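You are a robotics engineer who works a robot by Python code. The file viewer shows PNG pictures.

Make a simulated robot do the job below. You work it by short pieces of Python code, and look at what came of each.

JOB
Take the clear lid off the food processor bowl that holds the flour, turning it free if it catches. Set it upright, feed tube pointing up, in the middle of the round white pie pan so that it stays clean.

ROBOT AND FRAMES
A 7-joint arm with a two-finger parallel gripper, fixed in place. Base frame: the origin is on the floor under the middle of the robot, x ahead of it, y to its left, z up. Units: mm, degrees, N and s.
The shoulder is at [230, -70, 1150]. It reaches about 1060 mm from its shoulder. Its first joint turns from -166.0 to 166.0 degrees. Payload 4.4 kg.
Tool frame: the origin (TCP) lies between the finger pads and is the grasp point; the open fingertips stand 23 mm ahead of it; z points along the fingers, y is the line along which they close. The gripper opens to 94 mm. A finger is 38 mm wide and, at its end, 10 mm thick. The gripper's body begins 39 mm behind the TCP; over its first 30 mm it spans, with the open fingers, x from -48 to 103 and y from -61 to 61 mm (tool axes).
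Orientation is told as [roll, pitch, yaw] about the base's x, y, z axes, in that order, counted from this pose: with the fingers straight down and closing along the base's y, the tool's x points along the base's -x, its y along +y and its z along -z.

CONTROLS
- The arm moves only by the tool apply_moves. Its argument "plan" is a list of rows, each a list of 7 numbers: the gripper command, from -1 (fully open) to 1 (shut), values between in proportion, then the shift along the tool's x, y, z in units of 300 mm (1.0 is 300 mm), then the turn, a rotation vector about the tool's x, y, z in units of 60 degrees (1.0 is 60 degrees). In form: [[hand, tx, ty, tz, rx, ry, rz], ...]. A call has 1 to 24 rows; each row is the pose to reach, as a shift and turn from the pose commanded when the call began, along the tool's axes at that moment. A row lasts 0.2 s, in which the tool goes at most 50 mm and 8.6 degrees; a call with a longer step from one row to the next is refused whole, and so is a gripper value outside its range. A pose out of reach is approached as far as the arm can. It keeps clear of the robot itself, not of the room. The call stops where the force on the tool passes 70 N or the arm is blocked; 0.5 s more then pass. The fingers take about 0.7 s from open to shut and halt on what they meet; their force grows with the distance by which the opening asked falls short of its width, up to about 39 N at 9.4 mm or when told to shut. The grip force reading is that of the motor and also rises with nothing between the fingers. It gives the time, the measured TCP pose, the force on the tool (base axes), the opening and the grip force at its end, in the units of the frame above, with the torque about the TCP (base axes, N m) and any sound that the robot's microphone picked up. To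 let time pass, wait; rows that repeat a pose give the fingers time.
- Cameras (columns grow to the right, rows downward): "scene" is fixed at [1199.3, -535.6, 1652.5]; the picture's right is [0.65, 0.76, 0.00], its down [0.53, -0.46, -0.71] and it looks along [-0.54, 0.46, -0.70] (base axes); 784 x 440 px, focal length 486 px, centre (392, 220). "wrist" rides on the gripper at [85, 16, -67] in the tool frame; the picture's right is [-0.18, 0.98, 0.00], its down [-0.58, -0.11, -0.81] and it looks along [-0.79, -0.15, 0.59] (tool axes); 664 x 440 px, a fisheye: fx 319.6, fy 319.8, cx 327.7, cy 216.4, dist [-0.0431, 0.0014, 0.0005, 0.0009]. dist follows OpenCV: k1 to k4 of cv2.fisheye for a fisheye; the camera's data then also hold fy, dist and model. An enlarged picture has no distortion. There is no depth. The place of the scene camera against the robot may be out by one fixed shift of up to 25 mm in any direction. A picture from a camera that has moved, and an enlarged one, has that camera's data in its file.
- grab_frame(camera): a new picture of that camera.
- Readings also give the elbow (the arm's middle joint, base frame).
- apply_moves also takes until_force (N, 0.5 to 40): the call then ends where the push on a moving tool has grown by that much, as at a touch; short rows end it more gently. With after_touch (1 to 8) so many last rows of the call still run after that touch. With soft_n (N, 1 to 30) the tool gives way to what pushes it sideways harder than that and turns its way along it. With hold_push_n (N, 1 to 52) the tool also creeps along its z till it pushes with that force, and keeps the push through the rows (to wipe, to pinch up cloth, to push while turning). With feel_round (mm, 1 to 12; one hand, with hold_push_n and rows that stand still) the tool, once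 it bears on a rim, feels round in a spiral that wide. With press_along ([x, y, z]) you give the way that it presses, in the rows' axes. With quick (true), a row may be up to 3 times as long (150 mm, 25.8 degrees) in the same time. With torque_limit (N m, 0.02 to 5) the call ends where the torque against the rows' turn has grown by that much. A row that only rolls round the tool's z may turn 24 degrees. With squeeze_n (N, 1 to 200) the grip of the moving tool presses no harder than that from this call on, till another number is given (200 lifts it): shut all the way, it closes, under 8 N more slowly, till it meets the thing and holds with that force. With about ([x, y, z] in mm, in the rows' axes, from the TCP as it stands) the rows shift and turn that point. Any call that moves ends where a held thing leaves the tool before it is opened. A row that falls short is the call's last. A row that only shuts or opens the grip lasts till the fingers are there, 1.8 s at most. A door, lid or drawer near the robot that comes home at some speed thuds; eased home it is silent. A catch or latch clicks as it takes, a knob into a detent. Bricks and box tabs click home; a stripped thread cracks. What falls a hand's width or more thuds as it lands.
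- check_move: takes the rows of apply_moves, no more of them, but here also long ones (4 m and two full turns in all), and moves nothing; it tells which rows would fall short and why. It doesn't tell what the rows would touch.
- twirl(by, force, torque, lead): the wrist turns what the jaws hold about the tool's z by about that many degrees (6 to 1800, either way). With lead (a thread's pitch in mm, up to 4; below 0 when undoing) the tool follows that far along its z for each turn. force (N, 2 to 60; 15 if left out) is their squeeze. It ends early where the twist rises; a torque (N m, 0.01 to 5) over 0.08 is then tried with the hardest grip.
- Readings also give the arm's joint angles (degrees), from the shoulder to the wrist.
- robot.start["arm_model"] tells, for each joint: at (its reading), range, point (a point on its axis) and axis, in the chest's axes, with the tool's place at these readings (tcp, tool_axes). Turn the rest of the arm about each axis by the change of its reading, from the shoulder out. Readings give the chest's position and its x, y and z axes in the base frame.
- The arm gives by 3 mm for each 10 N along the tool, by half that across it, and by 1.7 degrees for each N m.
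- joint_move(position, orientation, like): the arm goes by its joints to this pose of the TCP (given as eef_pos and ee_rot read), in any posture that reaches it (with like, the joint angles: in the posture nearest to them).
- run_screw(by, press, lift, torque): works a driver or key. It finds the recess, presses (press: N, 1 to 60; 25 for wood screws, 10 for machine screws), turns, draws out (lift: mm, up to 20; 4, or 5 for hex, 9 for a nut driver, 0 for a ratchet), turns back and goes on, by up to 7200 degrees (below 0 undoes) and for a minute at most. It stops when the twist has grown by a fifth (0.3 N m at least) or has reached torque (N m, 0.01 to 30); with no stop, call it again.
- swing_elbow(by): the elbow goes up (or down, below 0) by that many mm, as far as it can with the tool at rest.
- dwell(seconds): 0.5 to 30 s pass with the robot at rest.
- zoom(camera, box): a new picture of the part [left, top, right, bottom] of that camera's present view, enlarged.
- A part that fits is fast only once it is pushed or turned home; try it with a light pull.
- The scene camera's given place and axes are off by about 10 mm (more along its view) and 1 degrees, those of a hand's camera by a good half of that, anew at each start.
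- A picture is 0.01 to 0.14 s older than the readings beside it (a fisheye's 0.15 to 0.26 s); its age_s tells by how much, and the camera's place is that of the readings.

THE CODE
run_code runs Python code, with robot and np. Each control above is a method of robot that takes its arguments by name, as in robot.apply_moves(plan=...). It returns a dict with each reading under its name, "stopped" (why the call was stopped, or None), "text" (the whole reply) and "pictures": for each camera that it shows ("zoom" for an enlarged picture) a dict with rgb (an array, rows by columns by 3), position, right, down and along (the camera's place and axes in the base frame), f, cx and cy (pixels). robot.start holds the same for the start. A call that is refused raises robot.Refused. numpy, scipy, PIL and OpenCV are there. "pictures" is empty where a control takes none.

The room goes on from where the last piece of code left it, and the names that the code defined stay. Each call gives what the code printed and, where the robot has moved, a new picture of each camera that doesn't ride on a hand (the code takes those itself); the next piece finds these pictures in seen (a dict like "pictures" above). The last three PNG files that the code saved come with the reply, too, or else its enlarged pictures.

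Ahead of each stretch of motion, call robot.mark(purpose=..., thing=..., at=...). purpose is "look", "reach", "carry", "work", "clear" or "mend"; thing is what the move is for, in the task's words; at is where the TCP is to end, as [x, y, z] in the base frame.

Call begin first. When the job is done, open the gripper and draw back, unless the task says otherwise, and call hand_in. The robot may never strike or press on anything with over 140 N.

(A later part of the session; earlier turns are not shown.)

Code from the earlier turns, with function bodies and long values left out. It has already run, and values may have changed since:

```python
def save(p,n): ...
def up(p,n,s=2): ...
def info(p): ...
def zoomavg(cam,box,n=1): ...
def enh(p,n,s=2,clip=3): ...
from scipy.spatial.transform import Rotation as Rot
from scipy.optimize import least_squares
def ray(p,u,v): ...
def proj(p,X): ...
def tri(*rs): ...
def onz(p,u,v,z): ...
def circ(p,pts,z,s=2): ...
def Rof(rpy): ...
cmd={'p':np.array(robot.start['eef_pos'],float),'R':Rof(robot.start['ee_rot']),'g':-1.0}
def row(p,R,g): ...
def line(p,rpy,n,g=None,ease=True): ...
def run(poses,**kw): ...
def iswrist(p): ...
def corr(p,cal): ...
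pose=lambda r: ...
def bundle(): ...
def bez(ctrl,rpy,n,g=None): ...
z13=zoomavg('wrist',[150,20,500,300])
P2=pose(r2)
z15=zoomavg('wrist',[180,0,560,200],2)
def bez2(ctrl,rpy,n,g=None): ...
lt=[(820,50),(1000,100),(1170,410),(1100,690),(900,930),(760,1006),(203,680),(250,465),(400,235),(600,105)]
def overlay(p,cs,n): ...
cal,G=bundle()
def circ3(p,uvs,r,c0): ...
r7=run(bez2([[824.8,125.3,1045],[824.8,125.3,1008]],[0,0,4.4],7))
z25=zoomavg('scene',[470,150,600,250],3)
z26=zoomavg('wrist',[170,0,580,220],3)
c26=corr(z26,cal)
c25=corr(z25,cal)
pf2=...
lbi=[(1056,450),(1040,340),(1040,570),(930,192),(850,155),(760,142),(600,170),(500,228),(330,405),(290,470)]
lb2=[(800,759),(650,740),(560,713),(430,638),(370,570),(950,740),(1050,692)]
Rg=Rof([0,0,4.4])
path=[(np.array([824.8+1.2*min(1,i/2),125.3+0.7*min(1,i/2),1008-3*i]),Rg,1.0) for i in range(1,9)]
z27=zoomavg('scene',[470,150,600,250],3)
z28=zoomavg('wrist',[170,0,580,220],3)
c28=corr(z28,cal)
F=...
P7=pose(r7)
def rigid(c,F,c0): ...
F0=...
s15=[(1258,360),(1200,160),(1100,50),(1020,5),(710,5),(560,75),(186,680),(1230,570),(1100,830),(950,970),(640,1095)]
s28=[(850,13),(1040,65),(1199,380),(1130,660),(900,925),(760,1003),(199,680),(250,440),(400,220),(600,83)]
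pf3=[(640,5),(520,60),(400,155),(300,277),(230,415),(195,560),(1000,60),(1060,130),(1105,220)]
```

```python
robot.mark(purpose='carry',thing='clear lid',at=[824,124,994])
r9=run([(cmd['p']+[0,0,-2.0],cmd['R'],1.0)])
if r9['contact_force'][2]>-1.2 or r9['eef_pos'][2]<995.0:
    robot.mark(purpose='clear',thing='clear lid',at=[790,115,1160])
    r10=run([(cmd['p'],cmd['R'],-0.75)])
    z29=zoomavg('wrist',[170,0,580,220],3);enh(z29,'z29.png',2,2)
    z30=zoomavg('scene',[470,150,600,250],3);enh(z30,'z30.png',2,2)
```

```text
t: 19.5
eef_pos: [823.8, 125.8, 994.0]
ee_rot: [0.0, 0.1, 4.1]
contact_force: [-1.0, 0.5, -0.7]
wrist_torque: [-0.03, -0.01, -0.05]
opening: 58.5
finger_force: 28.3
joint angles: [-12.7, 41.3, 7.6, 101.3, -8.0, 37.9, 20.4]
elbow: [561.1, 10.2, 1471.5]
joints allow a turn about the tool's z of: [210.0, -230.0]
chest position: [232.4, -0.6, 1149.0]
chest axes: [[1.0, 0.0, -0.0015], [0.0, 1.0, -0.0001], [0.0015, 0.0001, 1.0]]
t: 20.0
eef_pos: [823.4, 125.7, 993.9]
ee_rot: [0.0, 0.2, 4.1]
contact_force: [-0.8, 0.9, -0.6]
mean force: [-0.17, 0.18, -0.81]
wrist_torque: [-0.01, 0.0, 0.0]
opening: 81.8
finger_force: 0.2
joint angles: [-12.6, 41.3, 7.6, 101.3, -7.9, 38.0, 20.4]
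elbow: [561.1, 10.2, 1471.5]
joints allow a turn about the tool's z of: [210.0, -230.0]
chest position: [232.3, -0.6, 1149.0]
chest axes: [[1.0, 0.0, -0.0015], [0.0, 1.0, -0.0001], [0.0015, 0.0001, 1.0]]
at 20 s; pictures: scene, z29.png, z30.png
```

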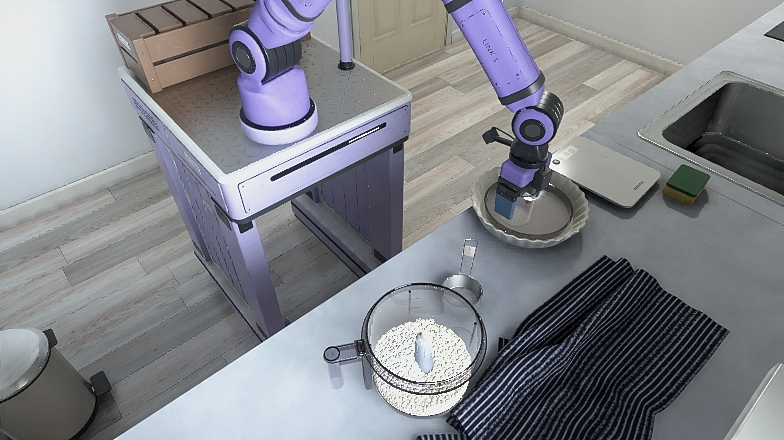

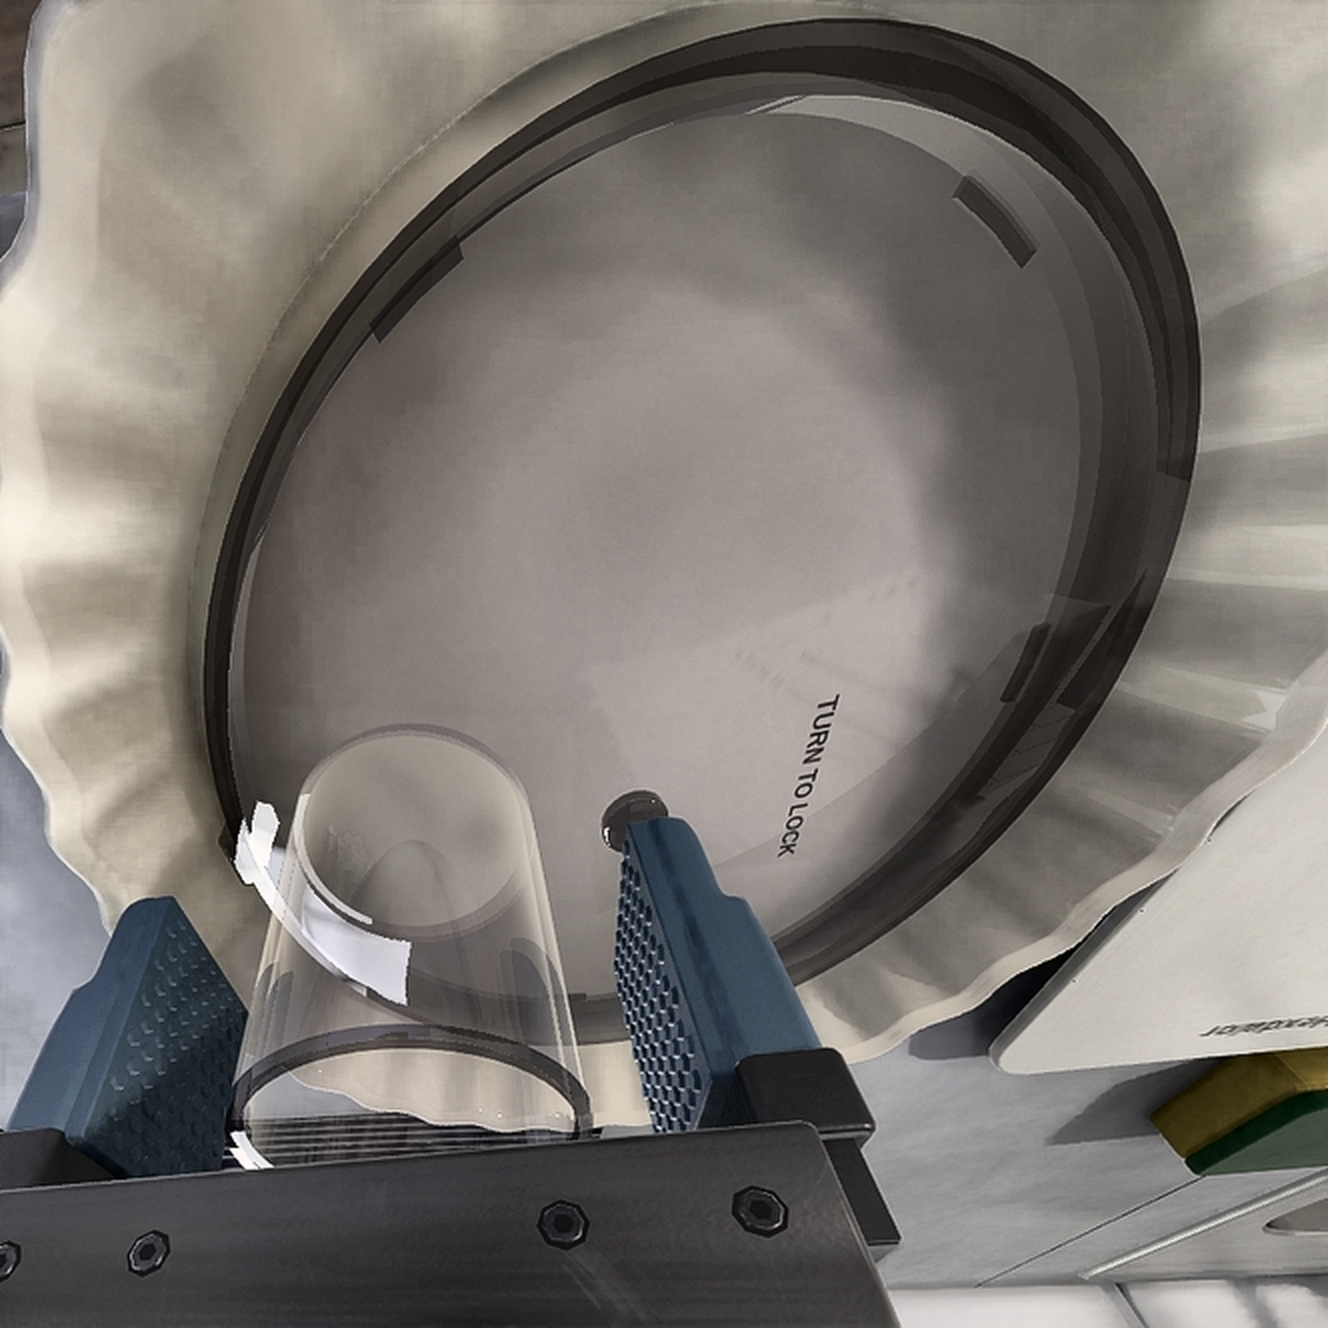

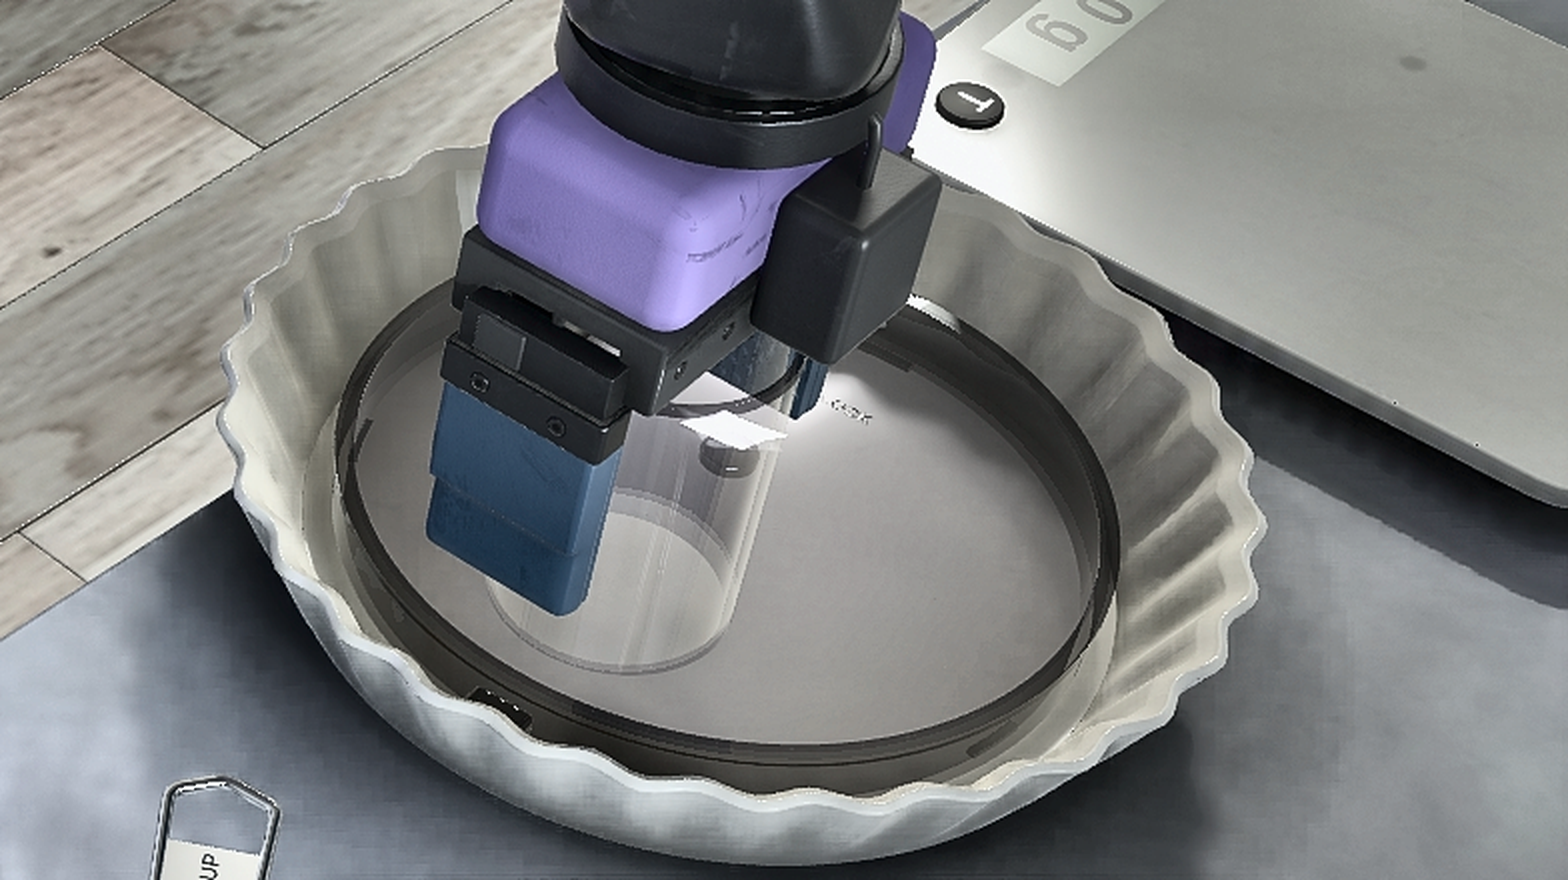

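```python
robot.mark(purpose='clear',thing='clear lid',at=[770,120,1160])
r11=run(bez2([cmd['p']+[0,0,115],[770,120,1160]],[0,0,4.3],9))
z31=zoomavg('scene',[470,150,600,250],3);up(z31,'z31.png')
z32=zoomavg('wrist',[220,0,520,220],3);up(z32,'z32.png')
z33=zoomavg('scene',[310,225,520,435]);up(z33,'z33.png')
```

```text
t: 22.1
eef_pos: [771.8, 120.1, 1158.5]
ee_rot: [0.0, 0.2, 4.1]
contact_force: [-0.2, 0.2, 0.1]
wrist_torque: [-0.03, 0.02, -0.01]
opening: 81.8
finger_force: 0.0
joint angles: [-11.8, 23.5, 9.6, 105.3, -4.7, 51.7, 19.4]
elbow: [451.4, -19.8, 1561.0]
joints allow a turn about the tool's z of: [210.0, -240.0]
chest position: [232.1, -0.7, 1149.0]
chest axes: [[1.0, 0.0, -0.0013], [0.0, 1.0, 0.0], [0.0013, 0.0, 1.0]]
at 22 s; pictures: scene, z31.png, z32.png, z33.png
```

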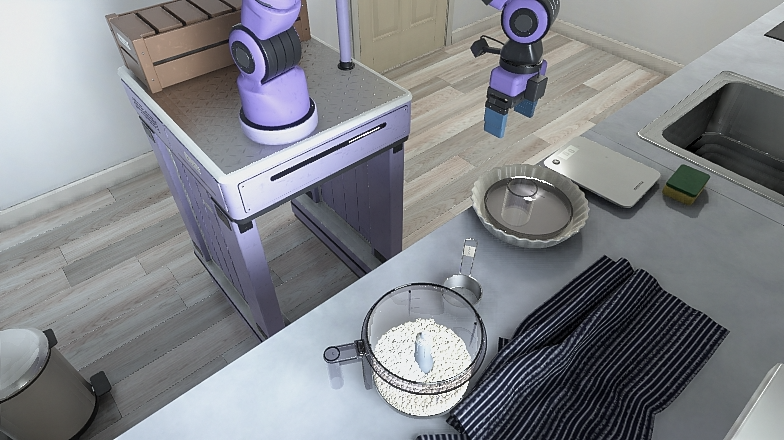

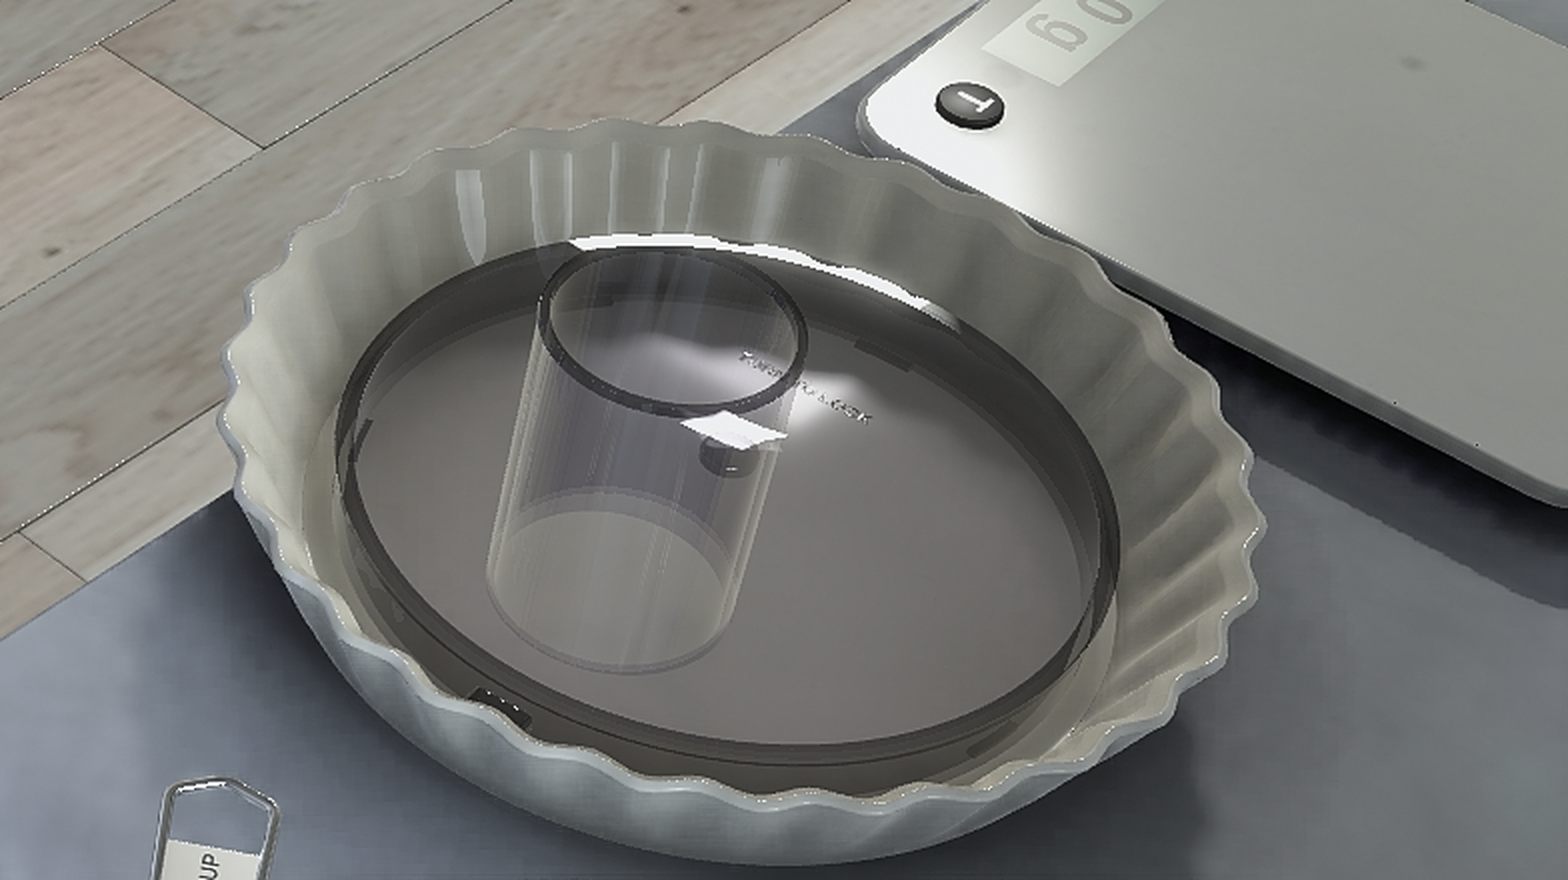

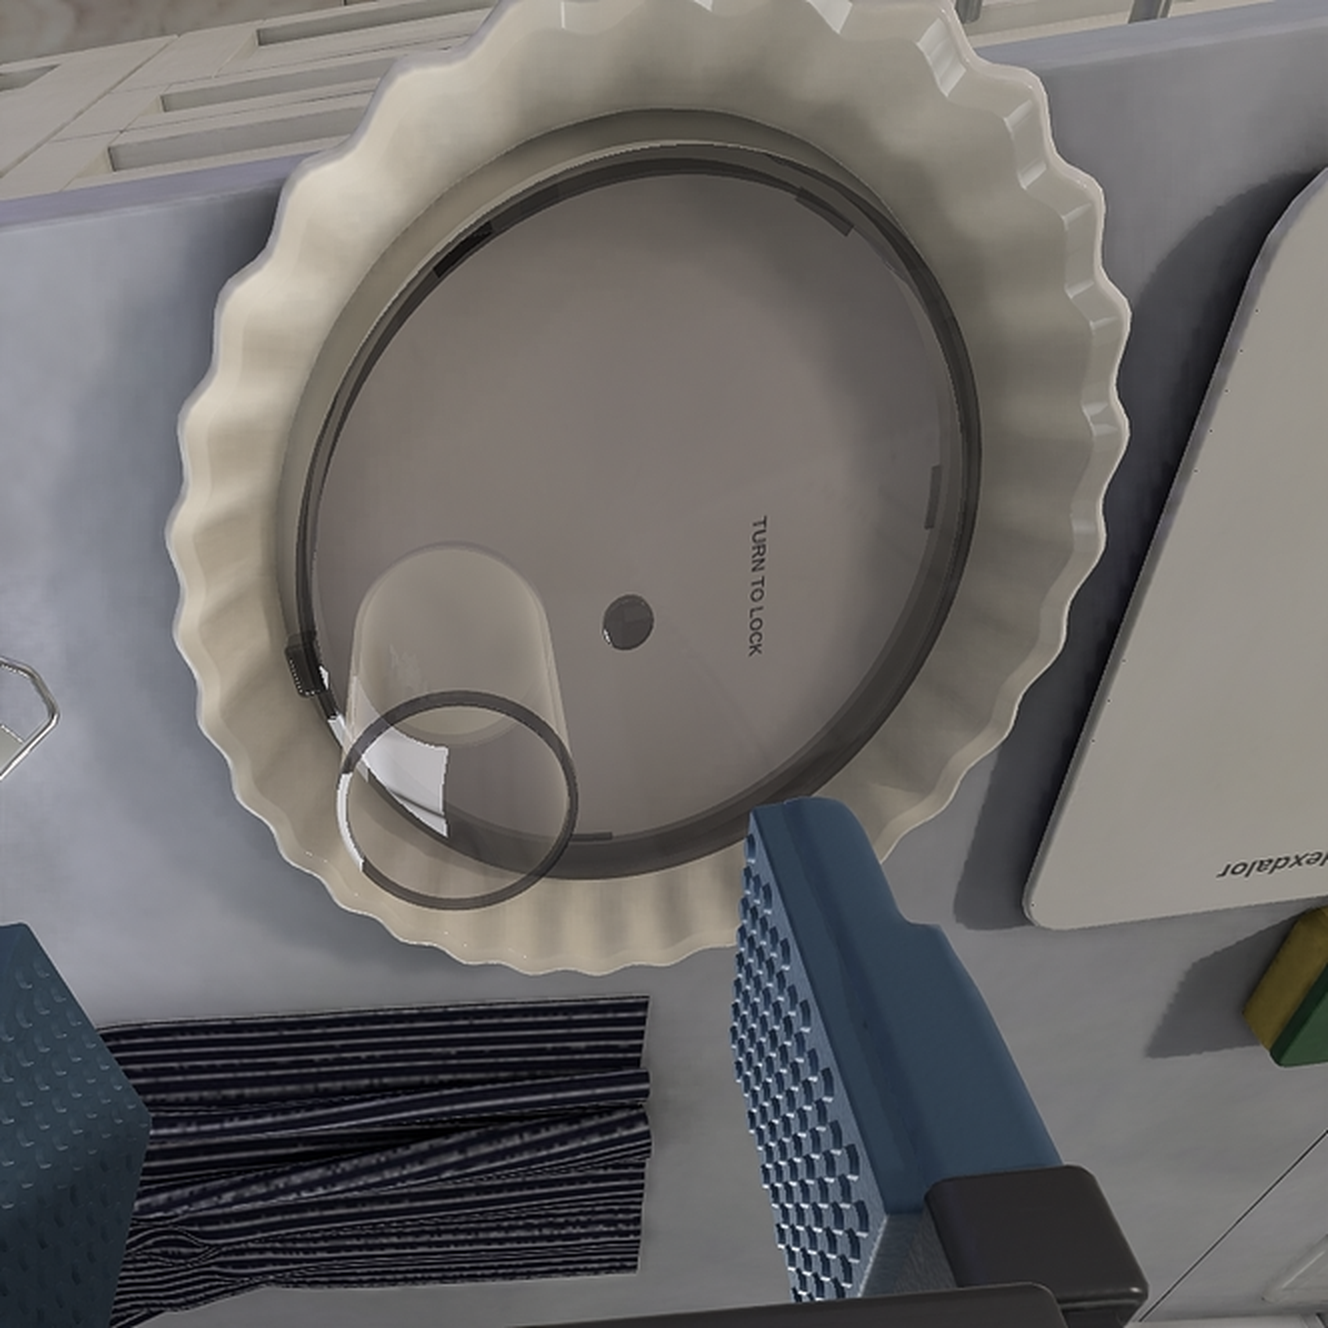

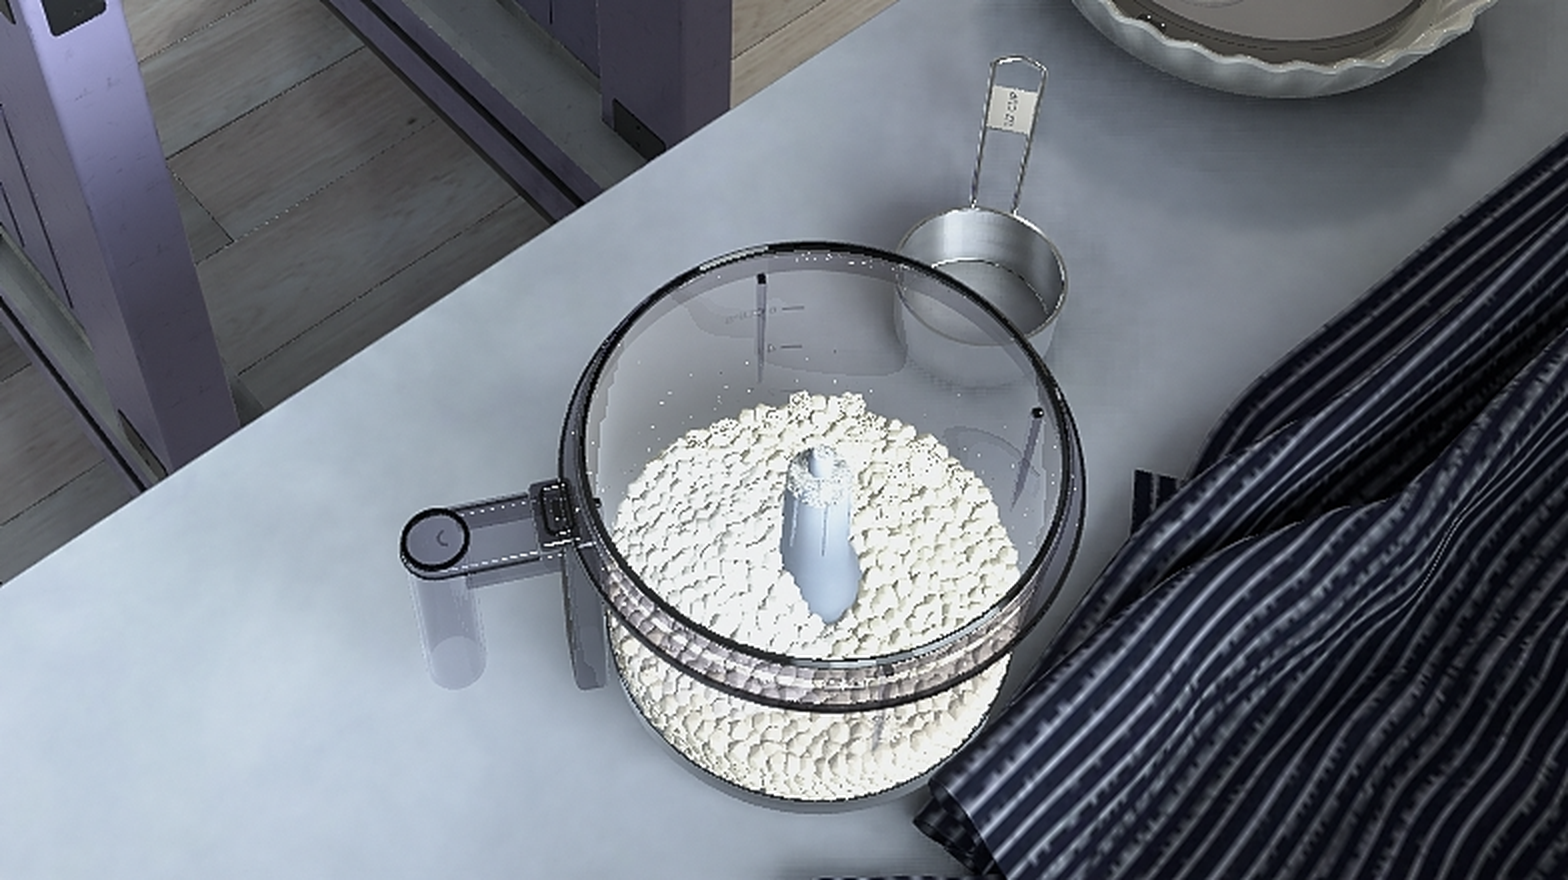

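Request:
hand_in()

```text
Handed in.
```

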